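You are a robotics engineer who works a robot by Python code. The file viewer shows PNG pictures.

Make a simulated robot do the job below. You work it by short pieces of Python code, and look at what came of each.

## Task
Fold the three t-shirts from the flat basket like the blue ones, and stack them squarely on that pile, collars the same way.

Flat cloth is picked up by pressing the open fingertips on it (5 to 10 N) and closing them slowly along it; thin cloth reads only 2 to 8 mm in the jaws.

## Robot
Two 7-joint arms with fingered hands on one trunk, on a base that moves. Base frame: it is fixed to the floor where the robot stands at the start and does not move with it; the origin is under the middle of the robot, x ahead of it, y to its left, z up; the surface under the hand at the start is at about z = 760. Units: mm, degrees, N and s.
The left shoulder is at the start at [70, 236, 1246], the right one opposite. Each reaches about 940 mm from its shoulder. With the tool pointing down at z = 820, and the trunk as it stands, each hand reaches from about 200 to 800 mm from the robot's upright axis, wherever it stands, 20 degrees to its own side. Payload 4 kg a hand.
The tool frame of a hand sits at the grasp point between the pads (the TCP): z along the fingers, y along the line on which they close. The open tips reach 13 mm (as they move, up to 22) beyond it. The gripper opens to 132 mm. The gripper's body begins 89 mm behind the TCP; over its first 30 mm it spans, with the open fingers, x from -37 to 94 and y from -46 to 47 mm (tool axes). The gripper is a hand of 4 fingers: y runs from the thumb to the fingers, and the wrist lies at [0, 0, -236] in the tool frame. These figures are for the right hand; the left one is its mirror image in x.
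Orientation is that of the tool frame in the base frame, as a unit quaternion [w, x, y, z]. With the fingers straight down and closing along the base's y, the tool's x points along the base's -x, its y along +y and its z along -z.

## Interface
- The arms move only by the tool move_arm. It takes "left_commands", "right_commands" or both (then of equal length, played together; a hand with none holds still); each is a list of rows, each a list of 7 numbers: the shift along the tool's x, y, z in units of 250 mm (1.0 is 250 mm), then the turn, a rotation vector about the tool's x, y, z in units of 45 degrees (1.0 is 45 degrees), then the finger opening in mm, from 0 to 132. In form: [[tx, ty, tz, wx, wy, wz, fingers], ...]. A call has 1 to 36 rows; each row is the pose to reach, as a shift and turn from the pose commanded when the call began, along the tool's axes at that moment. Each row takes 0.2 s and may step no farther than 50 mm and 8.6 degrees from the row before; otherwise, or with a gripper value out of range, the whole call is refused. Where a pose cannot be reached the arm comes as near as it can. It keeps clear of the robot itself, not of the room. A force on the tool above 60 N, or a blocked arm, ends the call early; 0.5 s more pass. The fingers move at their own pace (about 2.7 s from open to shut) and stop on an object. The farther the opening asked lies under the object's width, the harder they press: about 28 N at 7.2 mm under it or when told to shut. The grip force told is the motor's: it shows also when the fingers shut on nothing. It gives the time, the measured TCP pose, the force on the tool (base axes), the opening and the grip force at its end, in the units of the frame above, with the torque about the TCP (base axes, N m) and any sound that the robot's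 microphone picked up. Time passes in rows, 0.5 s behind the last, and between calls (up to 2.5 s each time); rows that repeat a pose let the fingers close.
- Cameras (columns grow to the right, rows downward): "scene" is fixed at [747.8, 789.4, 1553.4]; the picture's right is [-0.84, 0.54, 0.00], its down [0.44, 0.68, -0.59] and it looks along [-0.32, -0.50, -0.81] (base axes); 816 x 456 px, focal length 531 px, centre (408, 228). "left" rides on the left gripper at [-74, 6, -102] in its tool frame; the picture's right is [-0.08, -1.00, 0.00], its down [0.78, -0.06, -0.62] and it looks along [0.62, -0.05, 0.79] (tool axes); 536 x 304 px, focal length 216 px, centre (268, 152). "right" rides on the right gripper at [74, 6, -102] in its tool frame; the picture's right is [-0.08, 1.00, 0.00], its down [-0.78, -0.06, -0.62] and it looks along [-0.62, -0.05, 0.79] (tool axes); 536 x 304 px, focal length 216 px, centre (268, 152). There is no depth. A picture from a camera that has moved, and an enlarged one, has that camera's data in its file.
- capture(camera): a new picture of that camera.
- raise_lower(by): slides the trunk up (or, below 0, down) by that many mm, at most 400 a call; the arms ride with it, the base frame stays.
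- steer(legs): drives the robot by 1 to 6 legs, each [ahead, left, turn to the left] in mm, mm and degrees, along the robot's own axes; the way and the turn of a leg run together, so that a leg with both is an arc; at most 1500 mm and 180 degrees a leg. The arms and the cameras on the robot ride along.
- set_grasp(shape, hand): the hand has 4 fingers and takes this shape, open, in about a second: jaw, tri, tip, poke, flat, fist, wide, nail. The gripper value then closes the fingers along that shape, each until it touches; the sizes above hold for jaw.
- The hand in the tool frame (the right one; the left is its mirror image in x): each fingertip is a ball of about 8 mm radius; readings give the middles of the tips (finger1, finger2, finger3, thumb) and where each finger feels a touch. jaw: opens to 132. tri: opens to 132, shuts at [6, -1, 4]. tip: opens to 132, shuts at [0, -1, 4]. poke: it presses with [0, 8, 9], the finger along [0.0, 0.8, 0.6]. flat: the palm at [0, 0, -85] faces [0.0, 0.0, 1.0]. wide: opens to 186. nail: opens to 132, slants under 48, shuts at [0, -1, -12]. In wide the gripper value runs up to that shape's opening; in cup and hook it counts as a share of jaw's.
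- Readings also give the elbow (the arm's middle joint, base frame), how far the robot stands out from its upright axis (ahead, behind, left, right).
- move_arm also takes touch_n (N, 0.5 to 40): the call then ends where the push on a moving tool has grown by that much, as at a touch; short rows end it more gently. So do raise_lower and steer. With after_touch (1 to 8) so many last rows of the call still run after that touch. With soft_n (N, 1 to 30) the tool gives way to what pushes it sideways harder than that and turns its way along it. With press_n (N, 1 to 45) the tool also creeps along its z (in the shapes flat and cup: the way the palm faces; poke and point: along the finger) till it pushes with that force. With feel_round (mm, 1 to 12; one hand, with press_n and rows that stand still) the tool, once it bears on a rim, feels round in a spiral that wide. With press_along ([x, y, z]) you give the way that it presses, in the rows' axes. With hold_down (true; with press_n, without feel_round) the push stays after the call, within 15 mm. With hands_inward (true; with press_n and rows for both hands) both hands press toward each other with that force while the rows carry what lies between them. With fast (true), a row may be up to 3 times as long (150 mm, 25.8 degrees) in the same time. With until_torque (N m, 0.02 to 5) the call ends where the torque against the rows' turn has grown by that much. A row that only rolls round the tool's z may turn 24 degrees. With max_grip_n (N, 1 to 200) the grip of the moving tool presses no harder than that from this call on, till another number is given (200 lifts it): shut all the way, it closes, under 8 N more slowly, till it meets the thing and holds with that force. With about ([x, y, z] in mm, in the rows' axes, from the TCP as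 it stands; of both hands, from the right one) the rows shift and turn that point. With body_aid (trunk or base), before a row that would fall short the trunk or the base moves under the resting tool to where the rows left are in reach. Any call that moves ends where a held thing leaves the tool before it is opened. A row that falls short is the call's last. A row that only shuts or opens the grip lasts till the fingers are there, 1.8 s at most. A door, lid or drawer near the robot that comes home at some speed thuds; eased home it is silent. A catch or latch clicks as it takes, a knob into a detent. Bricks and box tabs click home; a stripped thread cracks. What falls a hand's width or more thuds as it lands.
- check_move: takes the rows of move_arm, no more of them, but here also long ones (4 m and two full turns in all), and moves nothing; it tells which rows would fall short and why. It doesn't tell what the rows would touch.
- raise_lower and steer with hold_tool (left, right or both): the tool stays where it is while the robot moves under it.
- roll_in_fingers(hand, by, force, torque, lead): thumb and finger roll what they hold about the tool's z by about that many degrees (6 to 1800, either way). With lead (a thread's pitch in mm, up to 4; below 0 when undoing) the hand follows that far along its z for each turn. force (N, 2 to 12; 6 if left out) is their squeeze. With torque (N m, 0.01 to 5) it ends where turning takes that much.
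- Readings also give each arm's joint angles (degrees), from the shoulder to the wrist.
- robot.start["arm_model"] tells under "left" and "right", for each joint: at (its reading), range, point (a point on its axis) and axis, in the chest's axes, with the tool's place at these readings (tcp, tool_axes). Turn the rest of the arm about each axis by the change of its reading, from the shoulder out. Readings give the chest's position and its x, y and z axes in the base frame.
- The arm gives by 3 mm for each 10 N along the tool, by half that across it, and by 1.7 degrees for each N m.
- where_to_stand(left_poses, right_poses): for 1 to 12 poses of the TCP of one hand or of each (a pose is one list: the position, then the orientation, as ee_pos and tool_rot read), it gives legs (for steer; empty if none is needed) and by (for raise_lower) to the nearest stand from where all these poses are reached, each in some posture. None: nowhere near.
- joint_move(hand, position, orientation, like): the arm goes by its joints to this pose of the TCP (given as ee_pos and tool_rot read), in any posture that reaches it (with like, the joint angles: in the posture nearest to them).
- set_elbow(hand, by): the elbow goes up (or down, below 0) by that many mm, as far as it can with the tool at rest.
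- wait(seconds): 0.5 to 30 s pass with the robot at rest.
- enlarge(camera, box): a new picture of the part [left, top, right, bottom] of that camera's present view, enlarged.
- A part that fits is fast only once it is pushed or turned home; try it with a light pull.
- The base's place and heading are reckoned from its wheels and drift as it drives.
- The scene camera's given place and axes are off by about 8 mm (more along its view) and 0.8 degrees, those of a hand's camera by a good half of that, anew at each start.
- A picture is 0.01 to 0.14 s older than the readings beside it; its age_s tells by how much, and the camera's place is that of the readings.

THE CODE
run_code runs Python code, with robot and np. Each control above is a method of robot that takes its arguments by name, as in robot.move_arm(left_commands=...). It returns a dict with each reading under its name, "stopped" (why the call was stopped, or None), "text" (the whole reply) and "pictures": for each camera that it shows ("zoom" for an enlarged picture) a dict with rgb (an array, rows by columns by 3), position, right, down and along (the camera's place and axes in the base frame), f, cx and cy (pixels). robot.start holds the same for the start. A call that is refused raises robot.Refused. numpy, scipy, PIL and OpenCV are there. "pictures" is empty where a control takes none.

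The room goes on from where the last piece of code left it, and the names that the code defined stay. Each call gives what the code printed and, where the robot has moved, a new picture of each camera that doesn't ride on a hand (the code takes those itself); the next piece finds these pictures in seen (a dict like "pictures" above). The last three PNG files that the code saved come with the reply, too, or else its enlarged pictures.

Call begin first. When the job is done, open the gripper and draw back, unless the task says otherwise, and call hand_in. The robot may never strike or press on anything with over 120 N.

Request:
begin()

```text
The code runs in /workdir/runs/start0.
clock: 0.0
left_ee_pos: [359.6, 416.5, 1022.9]
left_tool_rot: [0.0, 0.0, 1.0, -0.001]
left_force: [-0.1, 0.0, 0.3]
left_ft_torque: [0.06, 0.01, -0.05]
left_opening: 131.7
left_gripper_force: 0.1
left_shape: jaw
left_fingertips: [[-23.8, 74.4, 4.8], [-0.1, 74.3, 4.8], [22.9, 74.0, 5.0], [-0.5, -76.0, 4.0]]
left_joint angles: [-1.9, 120.0, 1.1, 131.1, -68.5, 21.3, -134.0]
left_elbow: [106.6, 533.9, 1419.1]
right_ee_pos: [479.6, 72.9, 1013.0]
right_tool_rot: [-0.001, 0.0, 1.0, -0.001]
right_force: [0.3, -1.5, 0.2]
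right_ft_torque: [-0.03, -0.02, -0.02]
right_opening: 132.0
right_gripper_force: 0.1
right_shape: jaw
right_fingertips: [[22.8, 74.6, 4.3], [-0.3, 74.5, 4.7], [-24.2, 73.7, 5.6], [-0.2, -75.3, 4.1]]
right_joint angles: [107.4, 0.1, -96.9, 88.0, -83.7, 17.5, 87.8]
right_elbow: [401.9, -204.9, 1346.8]
trunk travel left (down, up): [-725.0, 215.0]
robot x, y, heading: [-0.0, 0.6, 0.0]
stands out: [521.0, 288.0, 624.0, 291.0]
chest position: [4.4, 3.4, 1245.7]
chest axes: [[1.0, 0.0, -0.003], [0.0, 1.0, -0.0019], [0.003, 0.0019, 1.0]]
at 0 s; pictures: scene
```

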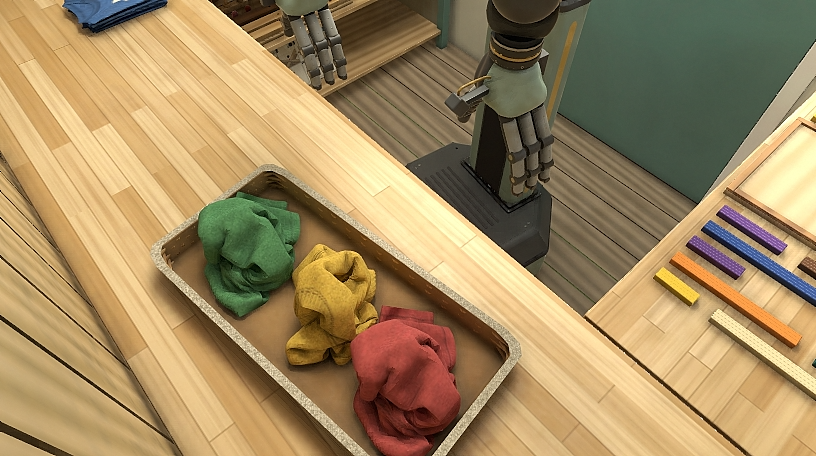

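```python
import numpy as np, cv2, json, time
from PIL import Image
print(robot.start.keys())
for k,v in robot.start.items():
    if k not in('pictures','text'): print(k, v)
def save(p,name,sc=1):
    im=Image.fromarray(np.asarray(p['rgb']).astype(np.uint8))
    if sc!=1: im=im.resize((int(im.width*sc),int(im.height*sc)),Image.LANCZOS)
    im.save(name)
for c in ['left','right']:
    r=robot.capture(camera=c)
    p=r['pictures'][c]
    print({k:v for k,v in p.items() if k!='rgb'})
    save(p,c+'.png',2)
r=robot.enlarge(camera='scene',box=[0,0,272,152]); save(r['pictures']['zoom'],'z.png')
print(r['text'])
```

```text
dict_keys(['stopped', 'text', 'clock', 'left_ee_pos', 'left_tool_rot', 'left_force', 'left_ft_torque', 'left_opening', 'left_gripper_force', 'left_shape', 'left_fingertips', 'left_joint angles', 'left_elbow', 'right_ee_pos', 'right_tool_rot', 'right_force', 'right_ft_torque', 'right_opening', 'right_gripper_force', 'right_shape', 'right_fingertips', 'right_joint angles', 'right_elbow', 'trunk travel left (down, up)', 'robot x, y, heading', 'stands out', 'chest position', 'chest axes', 'pictures', 'arm_model'])
stopped None
clock 0.0
left_ee_pos [359.6, 416.5, 1022.9]
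left_tool_rot [0.0, 0.0, 1.0, -0.001]
left_force [-0.1, 0.0, 0.3]
left_ft_torque [0.06, 0.01, -0.05]
left_opening 131.7
left_gripper_force 0.1
left_shape jaw
left_fingertips [[-23.8, 74.4, 4.8], [-0.1, 74.3, 4.8], [22.9, 74.0, 5.0], [-0.5, -76.0, 4.0]]
left_joint angles [-1.9, 120.0, 1.1, 131.1, -68.5, 21.3, -134.0]
left_elbow [106.6, 533.9, 1419.1]
right_ee_pos [479.6, 72.9, 1013.0]
right_tool_rot [-0.001, 0.0, 1.0, -0.001]
right_force [0.3, -1.5, 0.2]
right_ft_torque [-0.03, -0.02, -0.02]
right_opening 132.0
right_gripper_force 0.1
right_shape jaw
right_fingertips [[22.8, 74.6, 4.3], [-0.3, 74.5, 4.7], [-24.2, 73.7, 5.6], [-0.2, -75.3, 4.1]]
right_joint angles [107.4, 0.1, -96.9, 88.0, -83.7, 17.5, 87.8]
right_elbow [401.9, -204.9, 1346.8]
trunk travel left (down, up) [-725.0, 215.0]
robot x, y, heading [-0.0, 0.6, 0.0]
stands out [521.0, 288.0, 624.0, 291.0]
chest position [4.4, 3.4, 1245.7]
chest axes [[1.0, 0.0, -0.003], [0.0, 1.0, -0.0019], [0.003, 0.0019, 1.0]]
arm_model {'left': {'at': [-1.88, 120.0, 1.08, 131.12, -68.47, 21.32, -133.97], 'range': [[-66.0, 170.0], [-23.0, 147.0], [-147.0, 147.0], [2.0, 144.0], [-84.0, 84.0], [-115.0, 115.0], [-172.0, 172.0]], 'point': [[66.3, 159.8, 0.8], [66.3, 233.1, 0.9], [67.9, 323.2, 53.2], [102.9, 533.3, 174.7], [332.2, 392.2, 91.0], [353.1, 412.2, 18.1], [353.3, 412.4, -36.9]], 'axis': [[0.0, -1.0, -0.0019], [0.9996, 0.0001, -0.0298], [-0.0149, -0.8651, -0.5014], [-0.007, 0.5015, -0.8651], [-0.6687, -0.6456, -0.3689], [-0.6941, 0.7198, -0.0014], [-0.0051, -0.003, 1.0]], 'slides': [False, False, False, False, False, False, False], 'tcp': [354.3, 412.9, -218.3], 'tool_axes': [[-1.0, 0.0002, -0.0051], [0.0002, 1.0, 0.003], [0.0051, 0.003, -1.0]]}, 'right': {'at': [107.37, 0.12, -96.92, 87.96, -83.69, 17.5, 87.76], 'range': [[-66.0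, 170.0], [-23.0, 147.0], [-147.0, 147.0], [2.0, 144.0], [-84.0, 84.0], [-115.0, 115.0], [-172.0, 172.0]], 'point': [[66.3, -164.7, 0.2], [66.3, -237.9, 0.0], [165.7, -238.2, 31.4], [398.7, -207.7, 101.1], [448.8, 69.1, 82.3], [472.7, 68.4, 7.5], [473.0, 68.6, -47.5]], 'axis': [[0.0, -1.0, -0.0019], [0.3013, 0.0019, -0.9535], [0.9535, -0.0026, 0.3013], [-0.2989, 0.1187, 0.9469], [0.9516, -0.0379, 0.3051], [0.0389, 0.9992, 0.003], [0.0048, 0.0029, -1.0]], 'slides': [False, False, False, False, False, False, False], 'tcp': [473.9, 69.1, -228.8], 'tool_axes': [[-1.0, -0.0001, -0.0048], [-0.0002, 1.0, 0.0029], [0.0048, 0.0029, -1.0]]}}
{'position': array([ 434.5,  423.5, 1126.1]), 'right': array([ 0.0767, -0.997 ,  0.0016]), 'down': array([-0.785 , -0.0594,  0.6167]), 'along': array([-0.6148, -0.0486, -0.7872]), 'f': 215.5, 'cx': 268.0, 'cy': 152.0, 'age_s': 0.024}
{'position': array([ 404.7,   79. , 1114.5]), 'right': array([7.910e-02, 9.969e-01, 1.000e-04]), 'down': array([ 0.7849, -0.0624,  0.6165]), 'along': array([ 0.6146, -0.0487, -0.7873]), 'f': 215.5, 'cx': 268.0, 'cy': 152.0, 'age_s': 0.048}
3.00 times; it has an f, cx and cy of its own
at 0 s; pictures: left.png, right.png, z.png
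```

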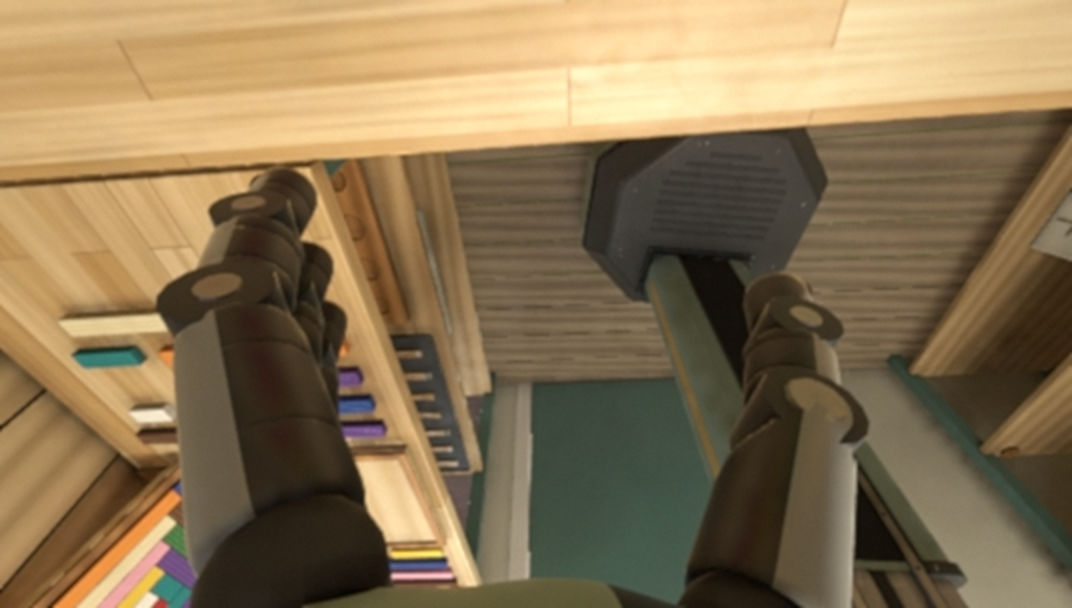

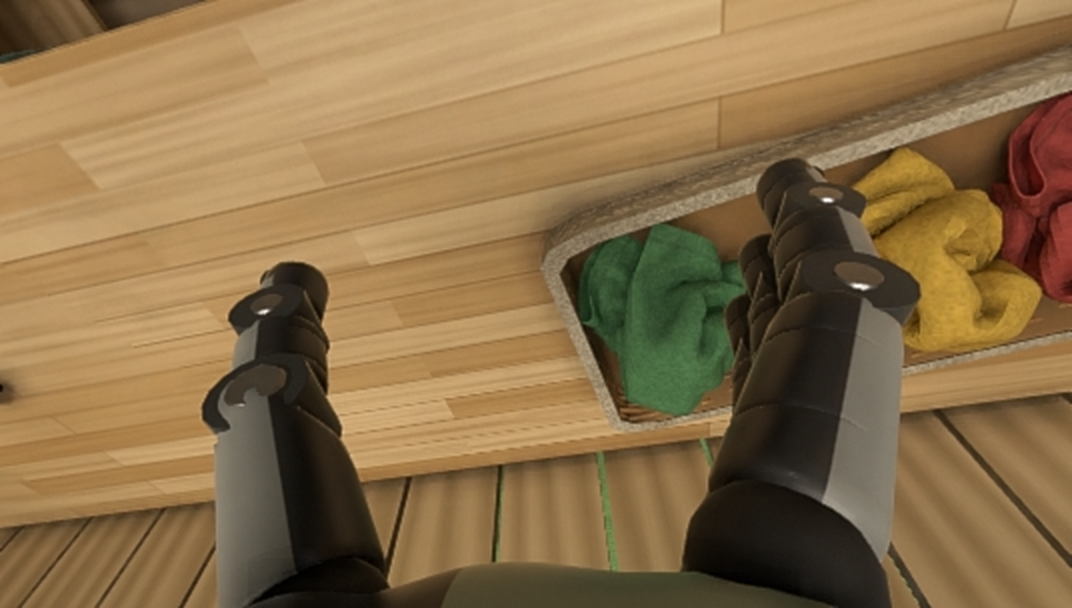

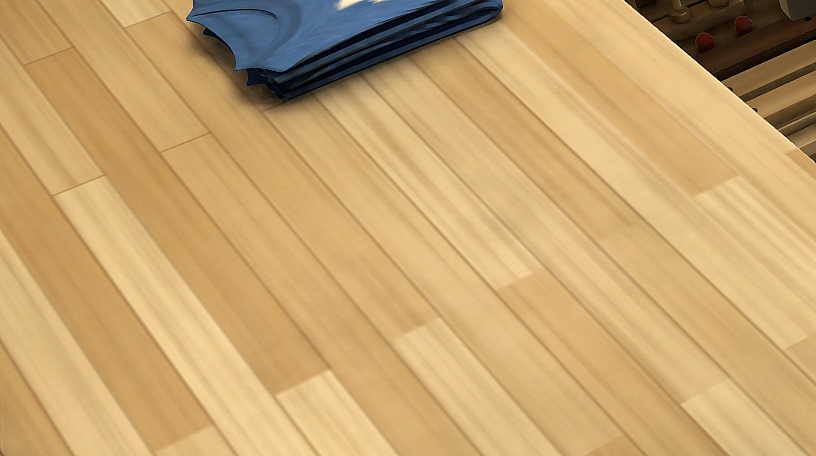

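```python
from scipy.spatial.transform import Rotation as Rot, Slerp
def ray(p,u,v):
    d=np.array(p['along'])+np.array(p['right'])*(u-p['cx'])/p['f']+np.array(p['down'])*(v-p['cy'])/p['f']
    return d
def bp(p,u,v,z=760):
    d=ray(p,u,v); o=np.array(p['position']); return o+d*(z-o[2])/d[2]
def proj(p,P):
    P=np.asarray(P,float); d=P-np.array(p['position'])
    a=d@np.array(p['along'])
    return np.stack([p['cx']+p['f']*(d@np.array(p['right']))/a,p['cy']+p['f']*(d@np.array(p['down']))/a],-1),a
def ortho(p,x0,x1,y0,y1,z=760,s=1.0,grid=100,raw=False):
    # picture: up = +x, right = -y
    W=int((y1-y0)*s);H=int((x1-x0)*s)
    yy=y1-(np.arange(W)+.5)/s; xx=x1-(np.arange(H)+.5)/s
    X,Y=np.meshgrid(xx,yy,indexing='ij')
    uv,a=proj(p,np.stack([X,Y,np.full_like(X,z)],-1))
    uv[a<=1]=-100
    im=cv2.remap(np.asarray(p['rgb']).astype(np.uint8),(uv[...,0]-.5).astype(np.float32),(uv[...,1]-.5).astype(np.float32),cv2.INTER_CUBIC)
    if raw: return im
    return drawgrid(im,x0,x1,y0,y1,s,grid)
def drawgrid(im,x0,x1,y0,y1,s,grid=100):
    im=np.ascontiguousarray(im); H,W=im.shape[:2]
    ov=im.copy()
    for x in range(int(np.ceil(x0/grid)*grid),int(x1)+1,grid):
        r=int((x1-x)*s); cv2.line(ov,(0,r),(W,r),(255,255,255),1)
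    for y in range(int(np.ceil(y0/grid)*grid),int(y1)+1,grid):
        c=int((y1-y)*s); cv2.line(ov,(c,0),(c,H),(255,255,255),1)
    im=cv2.addWeighted(ov,.35,im,.65,0)
    for x in range(int(np.ceil(x0/grid)*grid),int(x1)+1,grid):
        r=int((x1-x)*s); cv2.putText(im,str(x),(2,r-2),0,.42,(0,0,0),3); cv2.putText(im,str(x),(2,r-2),0,.42,(255,255,255),1)
    for y in range(int(np.ceil(y0/grid)*grid),int(y1)+1,grid):
        c=int((y1-y)*s); cv2.putText(im,str(y),(c+2,12),0,.42,(0,0,0),3); cv2.putText(im,str(y),(c+2,12),0,.42,(255,255,255),1)
    return im
def sv(im,name): Image.fromarray(im).save(name)
S0=robot.start['pictures']['scene']
print({k:v for k,v in S0.items() if k!='rgb'})
sv(ortho(S0,-100,1200,-900,1100,s=.7),'o.png')
```

```text
{'position': array([ 747.8,  789.4, 1553.4]), 'right': array([-0.8426,  0.5385,  0.    ]), 'down': array([ 0.4355,  0.6815, -0.5881]), 'along': array([-0.3167, -0.4956, -0.8088]), 'f': 531.1, 'cx': 408.0, 'cy': 228.0, 'age_s': 0.032}
at 0 s; pictures: o.png
```

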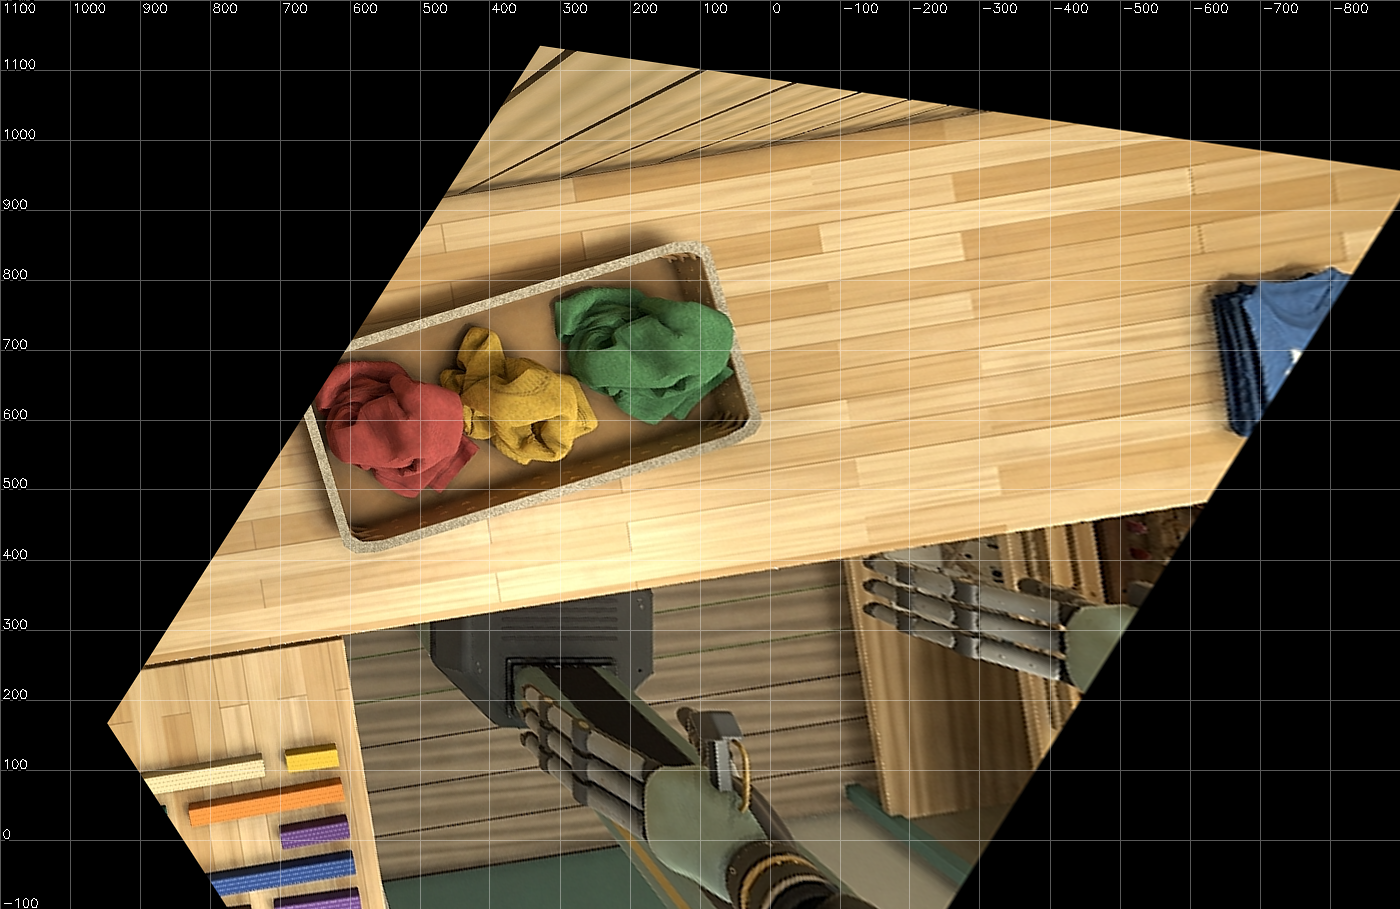

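```python
def q2R(q): return Rot.from_quat([q[1],q[2],q[3],q[0]])
def R2q(R):
    q=R.as_quat(); return [float(q[3]),float(q[0]),float(q[1]),float(q[2])]
RD=q2R([0,0,1,0])
def ori(yaw=0,pitch=0,roll=0):
    # world-frame rotation of the 'down' tool: roll about x, pitch about y (+ = fingers point back to the robot), then yaw
    return Rot.from_euler('z',yaw,degrees=True)*Rot.from_euler('y',pitch,degrees=True)*Rot.from_euler('x',roll,degrees=True)*RD
ST={'last':robot.start,'grip':{'left':132,'right':132},'cmd':{}}
def upd(r):
    if 'left_ee_pos' in r: ST['last']=r
    return r
def pose(h):
    r=ST['last']; return np.array(r[h+'_ee_pos'],float),q2R(r[h+'_tool_rot'])
def cpose(h):
    p,R=pose(h)
    c=ST['cmd'].get(h)
    if c is not None: return c
    return p,R
def st(r=None):
    r=r or ST['last']
    s='t=%s stopped=%s base=%s chestz=%s'%(r.get('clock'),r.get('stopped'),r.get('robot x, y, heading'),r.get('chest position',[0,0,0])[2])
    for h in('left','right'):
        R=q2R(r[h+'_tool_rot']); e=(R*RD.inv()).as_euler('ZYX',degrees=True)
        s+='\n %s p=%s ypr=%s F=%s op=%s gf=%s j=%s el=%s'%(h[0],r[h+'_ee_pos'],np.round(e,1),r[h+'_force'],r[h+'_opening'],r[h+'_gripper_force'],np.round(r[h+'_joint angles']).astype(int).tolist(),np.round(r[h+'_elbow']).astype(int).tolist())
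    print(s)
def mkrow(p0,R0,p,R,g):
    t=R0.inv().apply(np.array(p)-p0)/250; w=np.degrees((R0.inv()*R).as_rotvec())/45
    return [float(x) for x in t]+[float(x) for x in w]+[float(g)]
def plan(L=None,Rr=None,step=40,astep=7.5):
    W={'left':L,'right':Rr}; W={h:(w if isinstance(w,list) else [w]) for h,w in W.items() if w is not None}
    n=len(next(iter(W.values())))
    cur={h:(*cpose(h),ST['grip'][h]) for h in W}
    out={h:[] for h in W}
    for i in range(n):
        tg={};k=1
        for h in W:
            w=W[h][i]; p=cur[h][0] if w[0] is None else np.array(w[0],float); R=cur[h][1] if len(w)<2 or w[1] is None else w[1]
            g=cur[h][2] if len(w)<3 or w[2] is None else w[2]
            tg[h]=(p,R,g)
            k=max(k,int(np.ceil(np.linalg.norm(p-cur[h][0])/step-1e-6)),int(np.ceil(np.degrees((cur[h][1].inv()*R).magnitude())/astep-1e-6)))
        for h in W:
            dv=(cur[h][1].inv()*tg[h][1]).as_rotvec()
            for j in range(1,k+1):
                a=j/k
                out[h].append((cur[h][0]*(1-a)+tg[h][0]*a,cur[h][1]*Rot.from_rotvec(dv*a),tg[h][2]))
            cur[h]=tg[h]
    return out
def play(out,quiet=False,**kw):
    n=len(next(iter(out.values()))); i=0
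    while i<n:
        m=min(36,n-i)
        # keep each call's turn under 150 deg
        for h in out:
            R0=cpose(h)[1]
            for j in range(m):
                if np.degrees((R0.inv()*out[h][i+j][1]).magnitude())>100: m=max(1,j);break
        a={h+'_commands':[mkrow(*cpose(h),*x) for x in out[h][i:i+m]] for h in out}
        r=upd(robot.move_arm(**a,**kw))
        bad=False
        for h in out:
            x=out[h][i+m-1]; ST['grip'][h]=x[2]
            p,R=pose(h); e=np.linalg.norm(p-x[0]); ea=np.degrees((R.inv()*x[1]).magnitude())
            if r['stopped'] or e>6 or ea>4 or 'press_n' in kw or 'soft_n' in kw:
                ST['cmd'][h]=None
                if not('press_n' in kw or 'touch_n' in kw) : print('!!',h,'off by',round(e,1),round(ea,1)); bad=True
            else: ST['cmd'][h]=(x[0],x[1])
        if r['stopped'] or bad:
            if not quiet: print('STOP:',r['stopped'],'|',r['text'][:500] if bad else '')
            r['bad']=True
            return r
        i+=m
    return r
def go(L=None,R=None,step=40,astep=7.5,quiet=False,**kw):
    return play(plan(L,R,step,astep),quiet=quiet,**kw)
def chk(L=None,R=None):
    a={}
    for h,w in(('left',L),('right',R)):
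        if w is None: continue
        w=w if isinstance(w,list) else [w]
        a[h+'_commands']=[mkrow(*cpose(h),x[0],x[1],132) for x in w]
    r=robot.check_move(**a); print(r['text']); return r
def cap(c,name=None,sc=2):
    p=robot.capture(camera=c)['pictures'][c]
    if name: save(p,name,sc)
    return p
r=go(R=[([480,-100,1100],ori(0)),([450,-400,1150],ori(-40))]); st()
p1=cap('right','right.png')
```

```text
!! right off by 10.5 1.2
STOP: None | clock: 3.7
left_ee_pos: [361.4, 416.0, 1023.9]
left_tool_rot: [-0.001, 0.0, 1.0, -0.001]
left_force: [-0.6, 0.7, 0.0]
left_ft_torque: [0.01, 0.0, -0.06]
left_opening: 131.7
left_gripper_force: 0.0
left_shape: jaw
left_fingertips: [[-23.8, 74.4, 4.8], [-0.1, 74.3, 4.8], [22.9, 74.0, 5.0], [-0.5, -76.0, 4.0]]
left_joint angles: [-2.2, 119.9, 1.1, 130.8, -68.4, 21.3, -134.2]
left_elbow: [109.6, 533.2, 1418.9]
right_ee_pos: [451.2, -389.8, 1147.6]
right_tool_rot: [0.0, 0.332, 0.943, 0.001]
right_for
t=3.7 stopped=None base=[-0.0, 0.6, 0.0] chestz=1245.5
 l p=[361.4, 416.0, 1023.9] ypr=[-0.   0.1 -0.1] F=[-0.6, 0.7, 0.0] op=131.7 gf=0.0 j=[-2, 120, 1, 131, -68, 21, -134] el=[110, 533, 1419]
 r p=[451.2, -389.8, 1147.6] ypr=[-38.8   0.    0.1] F=[0.3, 0.8, 0.1] op=132.0 gf=0.0 j=[160, 52, -146, 109, -84, 36, 78] el=[174, -495, 1454]
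at 4 s; pictures: scene, right.png
```

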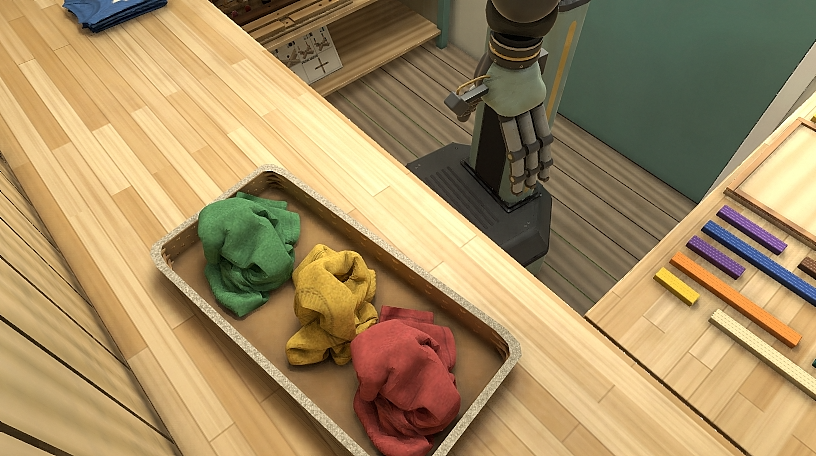

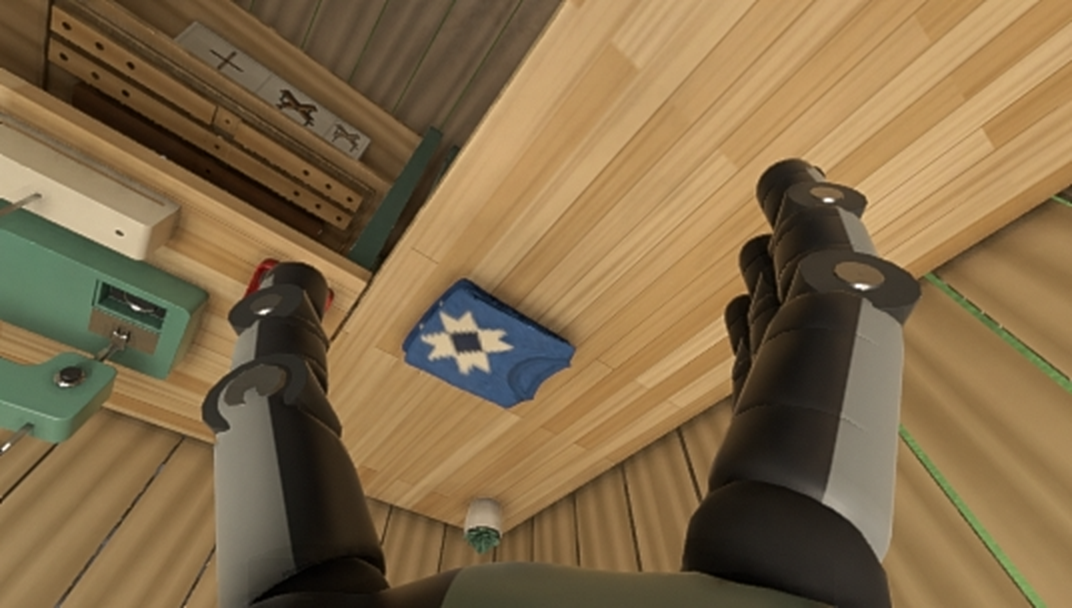

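```python
def zoom(c,box,name=None,sc=1):
    p=robot.enlarge(camera=c,box=[int(b) for b in box])['pictures']['zoom']
    if name: save(p,name,sc)
    return p
z=zoom('right',[180,125,320,215],'z.png',2)
print(z['rgb'].shape)
sv(ortho(p1,-200,1200,-1500,200,s=.7),'o.png')
z=zoom('scene',[50,0,186,76],'z2.png',1.5)
```

```text
(304, 536, 3)
at 4 s; pictures: z.png, o.png, z2.png
```

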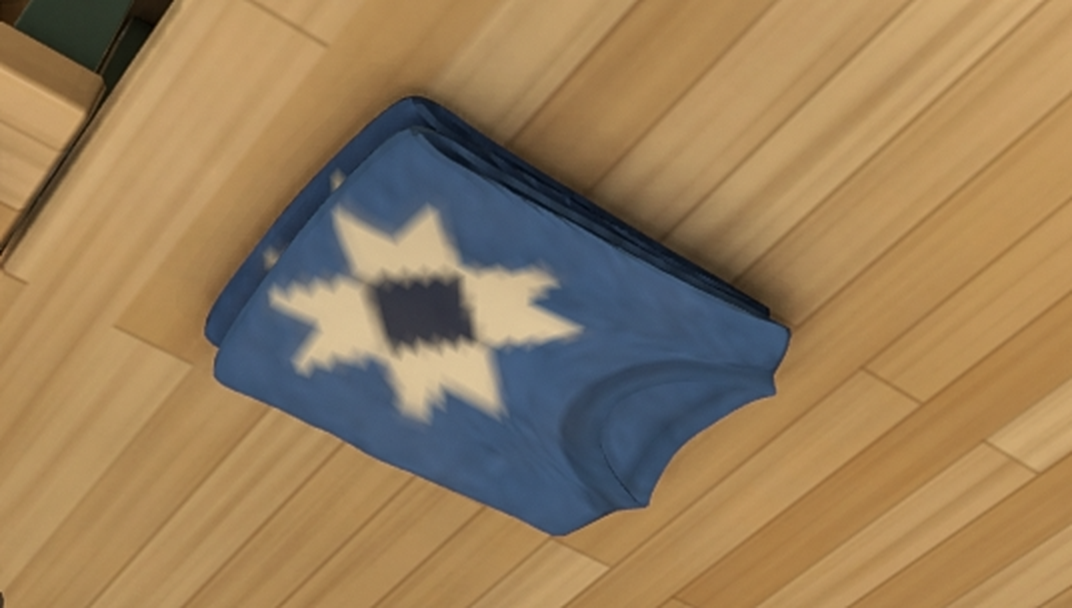

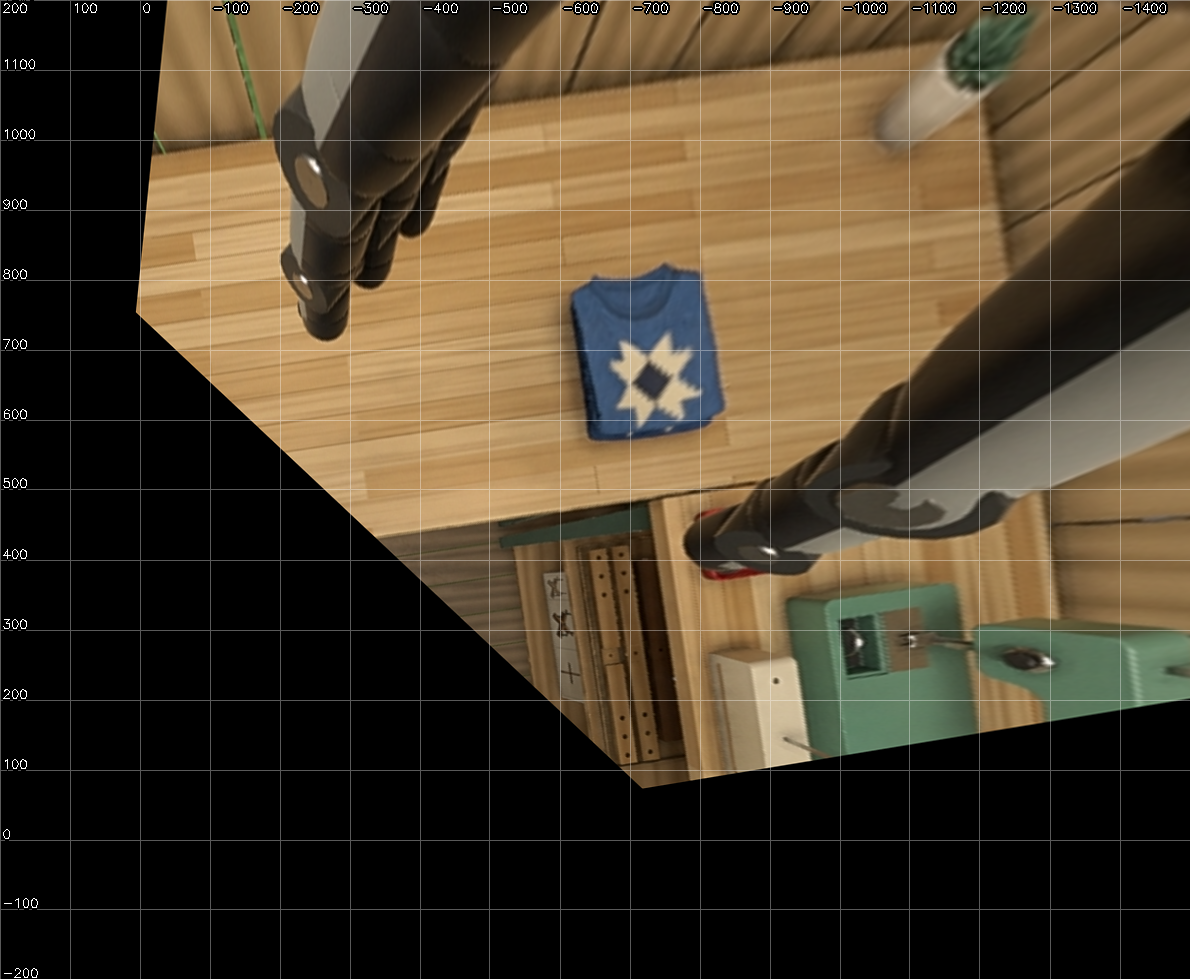

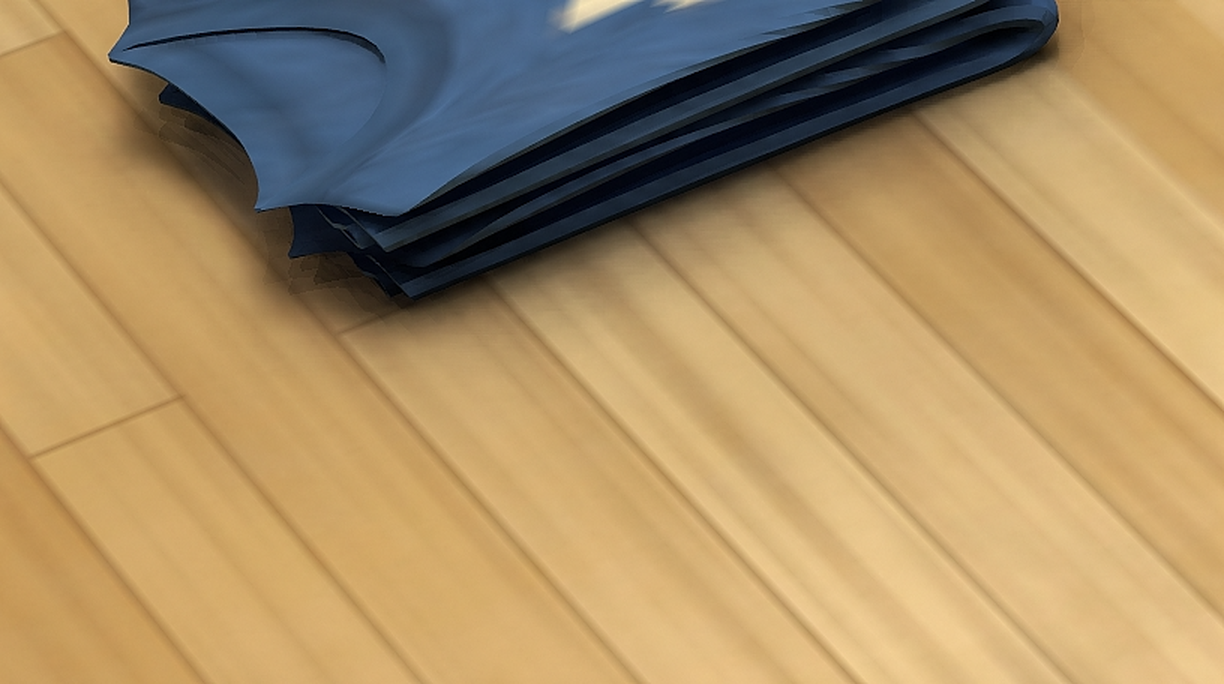

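```python
from scipy.optimize import least_squares
AM=robot.start['arm_model']
def rodr(a,t):
    K=np.array([[0,-a[2],a[1]],[a[2],0,-a[0]],[-a[1],a[0],0]]); return np.eye(3)+np.sin(t)*K+(1-np.cos(t))*K@K
MD={h:dict(at=np.array(AM[h]['at']),rg=np.array(AM[h]['range']),pt=np.array(AM[h]['point']),ax=np.array([np.array(a)/np.linalg.norm(a) for a in AM[h]['axis']]),tcp=np.array(AM[h]['tcp']),T=np.array(AM[h]['tool_axes']).T) for h in AM}
def fk(h,q,full=False):
    m=MD[h]; R=np.eye(3); t=np.zeros(3); pts=[]
    for i in range(7):
        pts.append(R@m['pt'][i]+t)
        Ri=rodr(m['ax'][i],np.radians(q[i]-m['at'][i])); ti=m['pt'][i]-Ri@m['pt'][i]
        t=R@ti+t; R=R@Ri
    if full: return R@m['tcp']+t,R@m['T'],pts
    return R@m['tcp']+t,R@m['T']
def chest():
    r=ST['last']; return np.array(r['chest position']),np.array(r['chest axes']).T
def ik(h,p,R,q0=None,c=None,w=0.02):
    c0,C=c or chest(); m=MD[h]; pl=C.T@(np.array(p)-c0); Rl=C.T@R.as_matrix()
    mid=m['rg'].mean(1); half=(m['rg'][:,1]-m['rg'][:,0])/2
    if q0 is None: q0=np.array(ST['last'][h+'_joint angles'])
    q0=np.clip(q0,m['rg'][:,0]+.5,m['rg'][:,1]-.5)
    def f(q):
        a,B=fk(h,q); return np.r_[a-pl,Rot.from_matrix(B@Rl.T).as_rotvec()*200,((q-mid)/half)**3*w*50]
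    s=least_squares(f,q0,bounds=(m['rg'][:,0],m['rg'][:,1]),max_nfev=60)
    e=f(s.x); return s.x,np.linalg.norm(e[:3]),np.degrees(np.linalg.norm(e[3:6])/200)
for h in('left','right'):
    a,B=fk(h,ST['last'][h+'_joint angles']); c0,C=chest(); print(h,C@a+c0,ST['last'][h+'_ee_pos'])
r=go(R=[([480,-200,1080],ori(0))]); st()
c=(np.array([0,0,1350.]),np.eye(3))
for h,sg in(('right',-1),('left',1)):
  for P in([350,100,770],[550,100,770],[750,100,770],[550,-100,770],[550,300,770],[550,100,1250]):
    for pit in(0,-45):
      out=[]
      for yaw in(0,90,180,-90):
        R=ori(0,pit)*Rot.from_euler('z',-yaw,degrees=True)
        best=min((ik(h,[P[0],sg*P[1],P[2]],R,q0=np.array(q0),c=c) for q0 in([40,30,0,70,0,0,90],[40,30,0,70,0,0,-90])),key=lambda x:round(x[1]+x[2])+abs(x[0][6])/1000)
        out.append('%d:%s e%.0f'%(yaw,np.round(best[0]).astype(int).tolist(),best[1]+best[2]))
      print(h,P,pit,' '.join(out))
```

```text
left [ 358.98870427  414.45738404 1025.20065044] [361.4, 416.0, 1023.9]
right [ 447.9138721  -390.78642571 1147.97776246] [451.2, -389.8, 1147.6]
t=6.1 stopped=None base=[-0.0, 0.6, 0.0] chestz=1245.8
 l p=[360.5, 416.8, 1022.6] ypr=[-0.   0.1 -0.1] F=[-0.7, 0.4, -0.3] op=131.7 gf=0.1 j=[-2, 120, 1, 131, -68, 21, -134] el=[105, 539, 1420]
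 r p=[479.1, -201.5, 1080.0] ypr=[ 0.1 -0.2  0.1] F=[-0.3, 0.1, -0.4] op=132.0 gf=0.1 j=[139, 35, -128, 115, -67, 32, 73] el=[280, -414, 1458]
right [350, 100, 770] 0 0:[61, 27, -106, 103, -66, -31, 73] e0 90:[-12, -1, -13, 106, -37, -96, -130] e0 180:[-7, 10, -37, 106, 35, -96, 93] e0 -90:[-8, 9, -35, 107, 27, -96, 8] e0
right [350, 100, 770] -45 0:[-21, 20, -54, 108, 53, -34, -84] e0 90:[-5, 28, -76, 107, 66, -43, -163] e0 180:[59, 13, -135, 108, -52, -89, -84] e0 -90:[-22, 20, -53, 108, 52, -34, 6] e0
right [550, 100, 770] 0 0:[23, -3, -10, 66, -46, -89, -34] e0 90:[26, -2, -11, 62, -57, -87, -113] e0 180:[19, -6, -18, 71, 18, -91, 90] e0 -90:[23, -3, -10, 66, -45, -89, 55] e0
right [550, 100, 770] -45 0:[13, 24, -61, 90, 29, -51, -51] e0 90:[25, 29, -78, 90, 25, -55, -122] e0 180:[1, 12, -41, 90, 29, -44, 107] e0 -90:[3, 15, -45, 90, 29, -46, 21] e0
right [750, 100, 770] 0 0:[56, -9, -6, 10, 0, -58, -79] e45 90:[56, -9, -6, 10, 0, -58, -168] e45 180:[56, -9, -6, 10, 0, -58, 101] e45 -90:[56, -9, -6, 10, 0, -58, 11] e45
right [750, 100, 770] -45 0:[43, 10, -69, 45, -2, -36, -20] e0 90:[49, 11, -82, 45, -6, -35, -95] e0 180:[31, 0, -33, 45, 9, -33, 117] e0 -90:[40, 8, -60, 45, 1, -36, 60] e0
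right [550, -100, 770] 0 0:[41, -18, -33, 33, -35, -74, -20] e0 90:[43, -18, -34, 31, -39, -72, -106] e0 180:[34, -20, -29, 41, -4, -80, 128] e0 -90:[41, -18, -33, 33, -34, -74, 69] e0
right [550, -100, 770] -45 0:[32, 0, -88, 66, 29, -63, -28] e0 90:[27, -2, -82, 64, 36, -59, -131] e0 180:[20, -6, -71, 62, 43, -51, 123] e0 -90:[22, -5, -74, 63, 42, -53, 37] e0
right [550, 300, 770] 0 0:[65, 37, -97, 66, -62, -9, 28] e0 90:[57, 37, -81, 64, -68, -18, -69] e0 180:[16, 2, 7, 75, -2, -92, 84] e0 -90:[17, 3, 11, 74, -26, -92, 14] e0
right [550, 300, 770] -45 0:[4, 46, -44, 95, 5, -37, -33] e0 90:[9, 49, -52, 95, 6, -37, -118] e0 180:[-11, 20, -8, 95, -6, -37, 115] e0 -90:[-8, 30, -19, 95, -2, -36, 36] e0
right [550, 100, 1250] 0 0:[138, 12, -128, 89, -66, 47, 70] e0 90:[31, -8, -14, 120, 0, -115, -164] e115 180:[138, 12, -129, 89, -65, 48, -109] e0 -90:[31, -8, -14, 120, 0, -115, 16] e115
right [550, 100, 1250] -45 0:[139, 24, -117, 128, -68, -12, 101] e0 90:[34, 6, -26, 133, 0, -115, -153] e17 180:[139, 24, -117, 128, -68, -12, -79] e0 -90:[34, 6, -27, 133, 0, -115, 27] e17
left [350, 100, 770] 0 0:[-7, 10, -36, 107, 35, -96, 92] e0 90:[-12, -1, -13, 106, -38, -96, -130] e0 180:[63, 27, -108, 103, -64, -31, 73] e0 -90:[-9, 9, -34, 107, 28, -96, 7] e0
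left [350, 100, 770] -45 0:[59, 13, -136, 109, -53, -89, -83] e0 90:[-5, 29, -76, 107, 65, -43, -162] e0 180:[-21, 21, -54, 109, 53, -35, -83] e0 -90:[-22, 21, -53, 109, 52, -34, 7] e0
left [550, 100, 770] 0 0:[19, -6, -17, 71, 18, -91, 90] e0 90:[25, -2, -10, 63, -57, -87, -113] e0 180:[23, -3, -9, 66, -46, -89, -35] e0 -90:[22, -3, -9, 67, -42, -89, 52] e0
left [550, 100, 770] -45 0:[0, 12, -40, 90, 28, -44, 107] e0 90:[25, 30, -78, 90, 24, -55, -121] e0 180:[13, 24, -61, 90, 28, -51, -49] e0 -90:[2, 15, -45, 90, 29, -46, 22] e0
left [750, 100, 770] 0 0:[56, -9, -6, 10, 0, -58, 101] e45 90:[56, -9, -6, 10, 0, -58, -169] e45 180:[56, -9, -6, 10, 0, -58, -79] e45 -90:[56, -9, -6, 10, 0, -58, 11] e45
left [750, 100, 770] -45 0:[31, 0, -32, 45, 9, -33, 117] e0 90:[48, 11, -81, 45, -6, -34, -95] e0 180:[43, 10, -68, 46, -2, -35, -20] e0 -90:[40, 9, -62, 46, 0, -35, 63] e0
left [550, -100, 770] 0 0:[33, -20, -29, 42, -3, -80, 128] e0 90:[43, -17, -35, 31, -40, -71, -105] e0 180:[42, -17, -34, 32, -39, -72, -16] e0 -90:[41, -17, -33, 34, -36, -74, 71] e0
left [550, -100, 770] -45 0:[20, -6, -71, 63, 43, -51, 122] e0 90:[27, -2, -82, 65, 36, -59, -131] e0 180:[32, 0, -88, 66, 29, -62, -29] e0 -90:[21, -5, -72, 63, 43, -52, 34] e0
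left [550, 300, 770] 0 0:[16, 2, 10, 75, -12, -92, 92] e0 90:[59, 37, -85, 64, -66, -16, -68] e0 180:[57, 37, -80, 63, -68, -18, 21] e0 -90:[17, 3, 12, 73, -27, -91, 15] e0
left [550, 300, 770] -45 0:[-11, 20, -7, 94, -7, -37, 114] e0 90:[9, 49, -52, 94, 6, -36, -117] e0 180:[5, 47, -46, 95, 5, -36, -31] e0 -90:[-8, 30, -19, 95, -3, -36, 37] e0
left [550, 100, 1250] 0 0:[138, 13, -129, 89, -65, 47, -110] e0 90:[31, -8, -13, 120, 0, -115, -165] e115 180:[138, 13, -128, 89, -66, 47, 70] e0 -90:[31, -8, -13, 120, 0, -115, 15] e115
left [550, 100, 1250] -45 0:[139, 25, -117, 129, -68, -12, -79] e0 90:[33, 6, -26, 134, 0, -115, -154] e17 180:[139, 25, -117, 129, -68, -12, 101] e0 -90:[33, 6, -26, 134, 0, -115, 26] e17
at 6 s; pictures: scene
```

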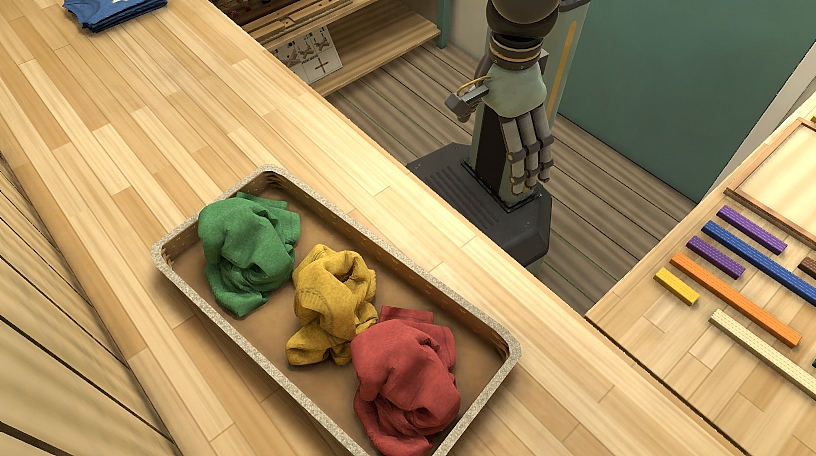

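```python
TW=Rot.from_euler('z',8.7,degrees=True); TI=TW.inv()
def pose(h):
    r=ST['last']; return TI.apply(np.array(r[h+'_ee_pos'],float)),TI*q2R(r[h+'_tool_rot'])
def chest():
    r=ST['last']; return TI.apply(np.array(r['chest position'])),TI.as_matrix()@np.array(r['chest axes']).T
def cv(p):
    p=dict(p)
    for k in('position','right','down','along'): p[k]=TI.apply(np.array(p[k],float))
    return p
def cap(c,name=None,sc=2):
    p=cv(robot.capture(camera=c)['pictures'][c])
    if name: save(p,name,sc)
    return p
def zoom(c,box,name=None,sc=1):
    p=cv(robot.enlarge(camera=c,box=[int(b) for b in box])['pictures']['zoom'])
    if name: save(p,name,sc)
    return p
def force(h): return TI.apply(np.array(ST['last'][h+'_force'],float))
def st(hs=('left','right')):
    r=ST['last']; b=r['robot x, y, heading']; bb=TI.apply([b[0],b[1],0])
    s='t=%s stopped=%s base=[%.0f,%.0f,%.1f] chestz=%.0f'%(r.get('clock'),r.get('stopped'),bb[0],bb[1],b[2]-8.7,r['chest position'][2])
    for h in hs:
        p,R=pose(h); M=R.as_matrix()
        s+='\n %s p=%s z=%s y=%s F=%s op=%s gf=%s j=%s el=%s'%(h[0],np.round(p,1).tolist(),np.round(M[:,2],2).tolist(),np.round(M[:,1],2).tolist(),np.round(force(h),1).tolist(),r[h+'_opening'],r[h+'_gripper_force'],np.round(r[h+'_joint angles']).astype(int).tolist(),np.round(TI.apply(r[h+'_elbow'])).astype(int).tolist())
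    print(s)
def rst(): ST['cmd']={}
def steer(legs,**kw):
    r=upd(robot.steer(legs=legs,**kw)); rst()
    if r['stopped']: print('steer stopped',r['stopped'])
    return r
def lift(by,**kw):
    r=upd(robot.raise_lower(by=by,**kw)); rst(); return r
def jm(h,p,R,like=None):
    a=dict(hand=h,position=[float(x) for x in TW.apply(p)],orientation=R2q(TW*R))
    if like is not None: a['like']=[float(x) for x in like]
    r=upd(robot.joint_move(**a)); ST['cmd'][h]=None; return r
rst()
steer([[0,0,8.7],[0,-300,0],[50,0,0]]); st()
print(ST['last']['text'])
```

```text
t=9.9 stopped=None base=[45,-294,0.0] chestz=1244
 l p=[408.3, 121.0, 1022.8] z=[-0.0, -0.0, -1.0] y=[-0.0, 1.0, -0.0] F=[0.4, -0.3, 0.2] op=131.7 gf=0.0 j=[-2, 120, 1, 131, -68, 22, -134] el=[155, 243, 1417]
 r p=[525.9, -496.2, 1079.4] z=[0.0, -0.0, -1.0] y=[0.0, 1.0, -0.0] F=[0.6, 0.4, -0.6] op=132.0 gf=0.2 j=[139, 35, -128, 116, -67, 32, 74] el=[324, -711, 1460]
clock: 9.9
left_ee_pos: [385.3, 181.4, 1022.8]
left_tool_rot: [-0.002, -0.076, 0.997, -0.002]
left_force: [0.4, -0.2, 0.2]
left_ft_torque: [-0.01, 0.03, -0.01]
left_opening: 131.7
left_gripper_force: 0.0
left_shape: jaw
left_fingertips: [[-23.8, 74.4, 4.8], [-0.1, 74.3, 4.8], [22.9, 74.0, 5.0], [-0.5, -76.0, 4.0]]
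left_joint angles: [-1.8, 120.0, 0.9, 130.9, -68.5, 21.5, -134.3]
left_elbow: [116.4, 264.1, 1417.0]
right_ee_pos: [594.9, -410.9, 1079.4]
right_tool_rot: [0.001, -0.075, 0.997, 0.0]
right_force: [0.5, 0.5, -0.6]
right_ft_torque: [-0.01, 0.01, 0.03]
right_opening: 132.0
right_gripper_force: 0.2
right_shape: jaw
right_fingertips: [[22.8, 74.6, 4.3], [-0.3, 74.5, 4.7], [-24.2, 73.7, 5.6], [-0.2, -75.3, 4.1]]
right_joint angles: [139.2, 35.0, -128.4, 115.5, -67.1, 31.8, 73.6]
right_elbow: [428.2, -653.7, 1460.1]
trunk travel left (down, up): [-725.0, 215.0]
robot x, y, heading: [88.6, -284.3, 8.7]
stands out: [530.0, 288.0, 622.0, 494.0]
chest position: [95.5, -281.8, 1244.5]
chest axes: [[0.9888, 0.1494, -0.0041], [-0.1494, 0.9888, -0.0007], [0.0039, 0.0013, 1.0]]
at 10 s; pictures: scene
```

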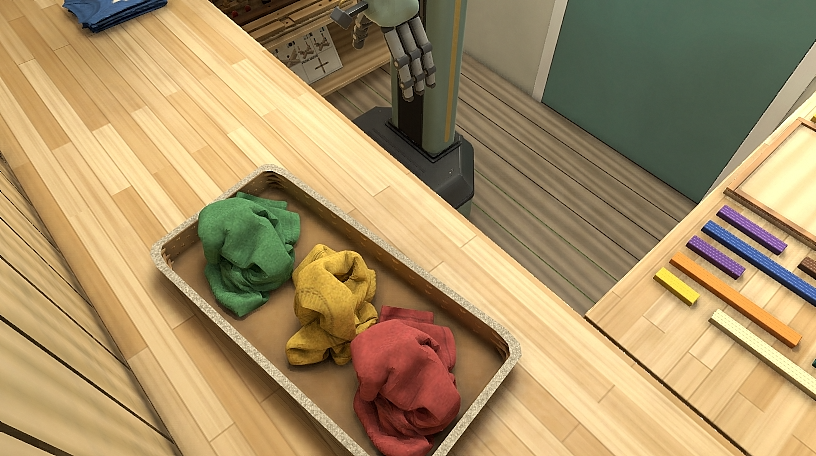

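```python
def O(spin=0,pitch=0,yaw=0,roll=0):
    # tool down, spun about its own axis (spin = world yaw when upright), then tilted: pitch<0 fingers forward; roll>0 fingers to the left; then yawed
    return Rot.from_euler('z',yaw,degrees=True)*Rot.from_euler('y',pitch,degrees=True)*Rot.from_euler('x',roll,degrees=True)*Rot.from_euler('z',spin,degrees=True)*RD
CO={'left':np.array([-74,6,-102.]),'right':np.array([74,6,-102.])}
def camat(h,P,R): return np.array(P,float)-R.apply(CO[h])
NAT=np.array([15,10,-20,80,0,-70,0.])
def natik(h,p,R):
    sols=[]
    for j7 in(-90,0,90):
        q0=NAT.copy(); q0[6]=j7; sols.append(ik(h,p,R,q0=q0))
    return min(sols,key=lambda x:round(x[1]+x[2])+abs(x[0][6])/1000)
def jnat(h,p,R):
    q,e,ea=natik(h,p,R); print(h,np.round(q),round(e),round(ea))
    return jm(h,p,R,like=q)
Rr=O(180,-38); pr=camat('right',[570,-810,1100],Rr); print(pr)
jnat('right',pr,Rr)
Rl=O(0,-38); pl=camat('left',[620,-200,1250],Rl)
jnat('left',pl,Rl); st()
pR=cap('right','right.png'); pL=cap('left','left.png')
```

```text
[ 574.48467472 -804.          974.06395396]
right [  25.    3.   40.  116.   31. -111.   22.] 0 0
left [  34.    2.  -24.  126.    0. -115.  114.] 13 7
t=22.8 stopped=None base=[44,-294,0.0] chestz=1245
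 l p=[624.6, -206.4, 1123.1] z=[0.61, -0.01, -0.79] y=[0.0, 1.0, -0.0] F=[-0.1, 0.6, 0.4] op=131.8 gf=0.1 j=[133, 24, -114, 120, -68, -7, -86] el=[368, 57, 1460]
 r p=[574.7, -804.3, 973.8] z=[0.61, 0.0, -0.79] y=[0.0, -1.0, 0.0] F=[0.4, -0.5, -0.4] op=132.1 gf=0.1 j=[33, -6, 54, 117, 3, -110, 34] el=[322, -523, 964]
at 23 s; pictures: scene, right.png, left.png
```

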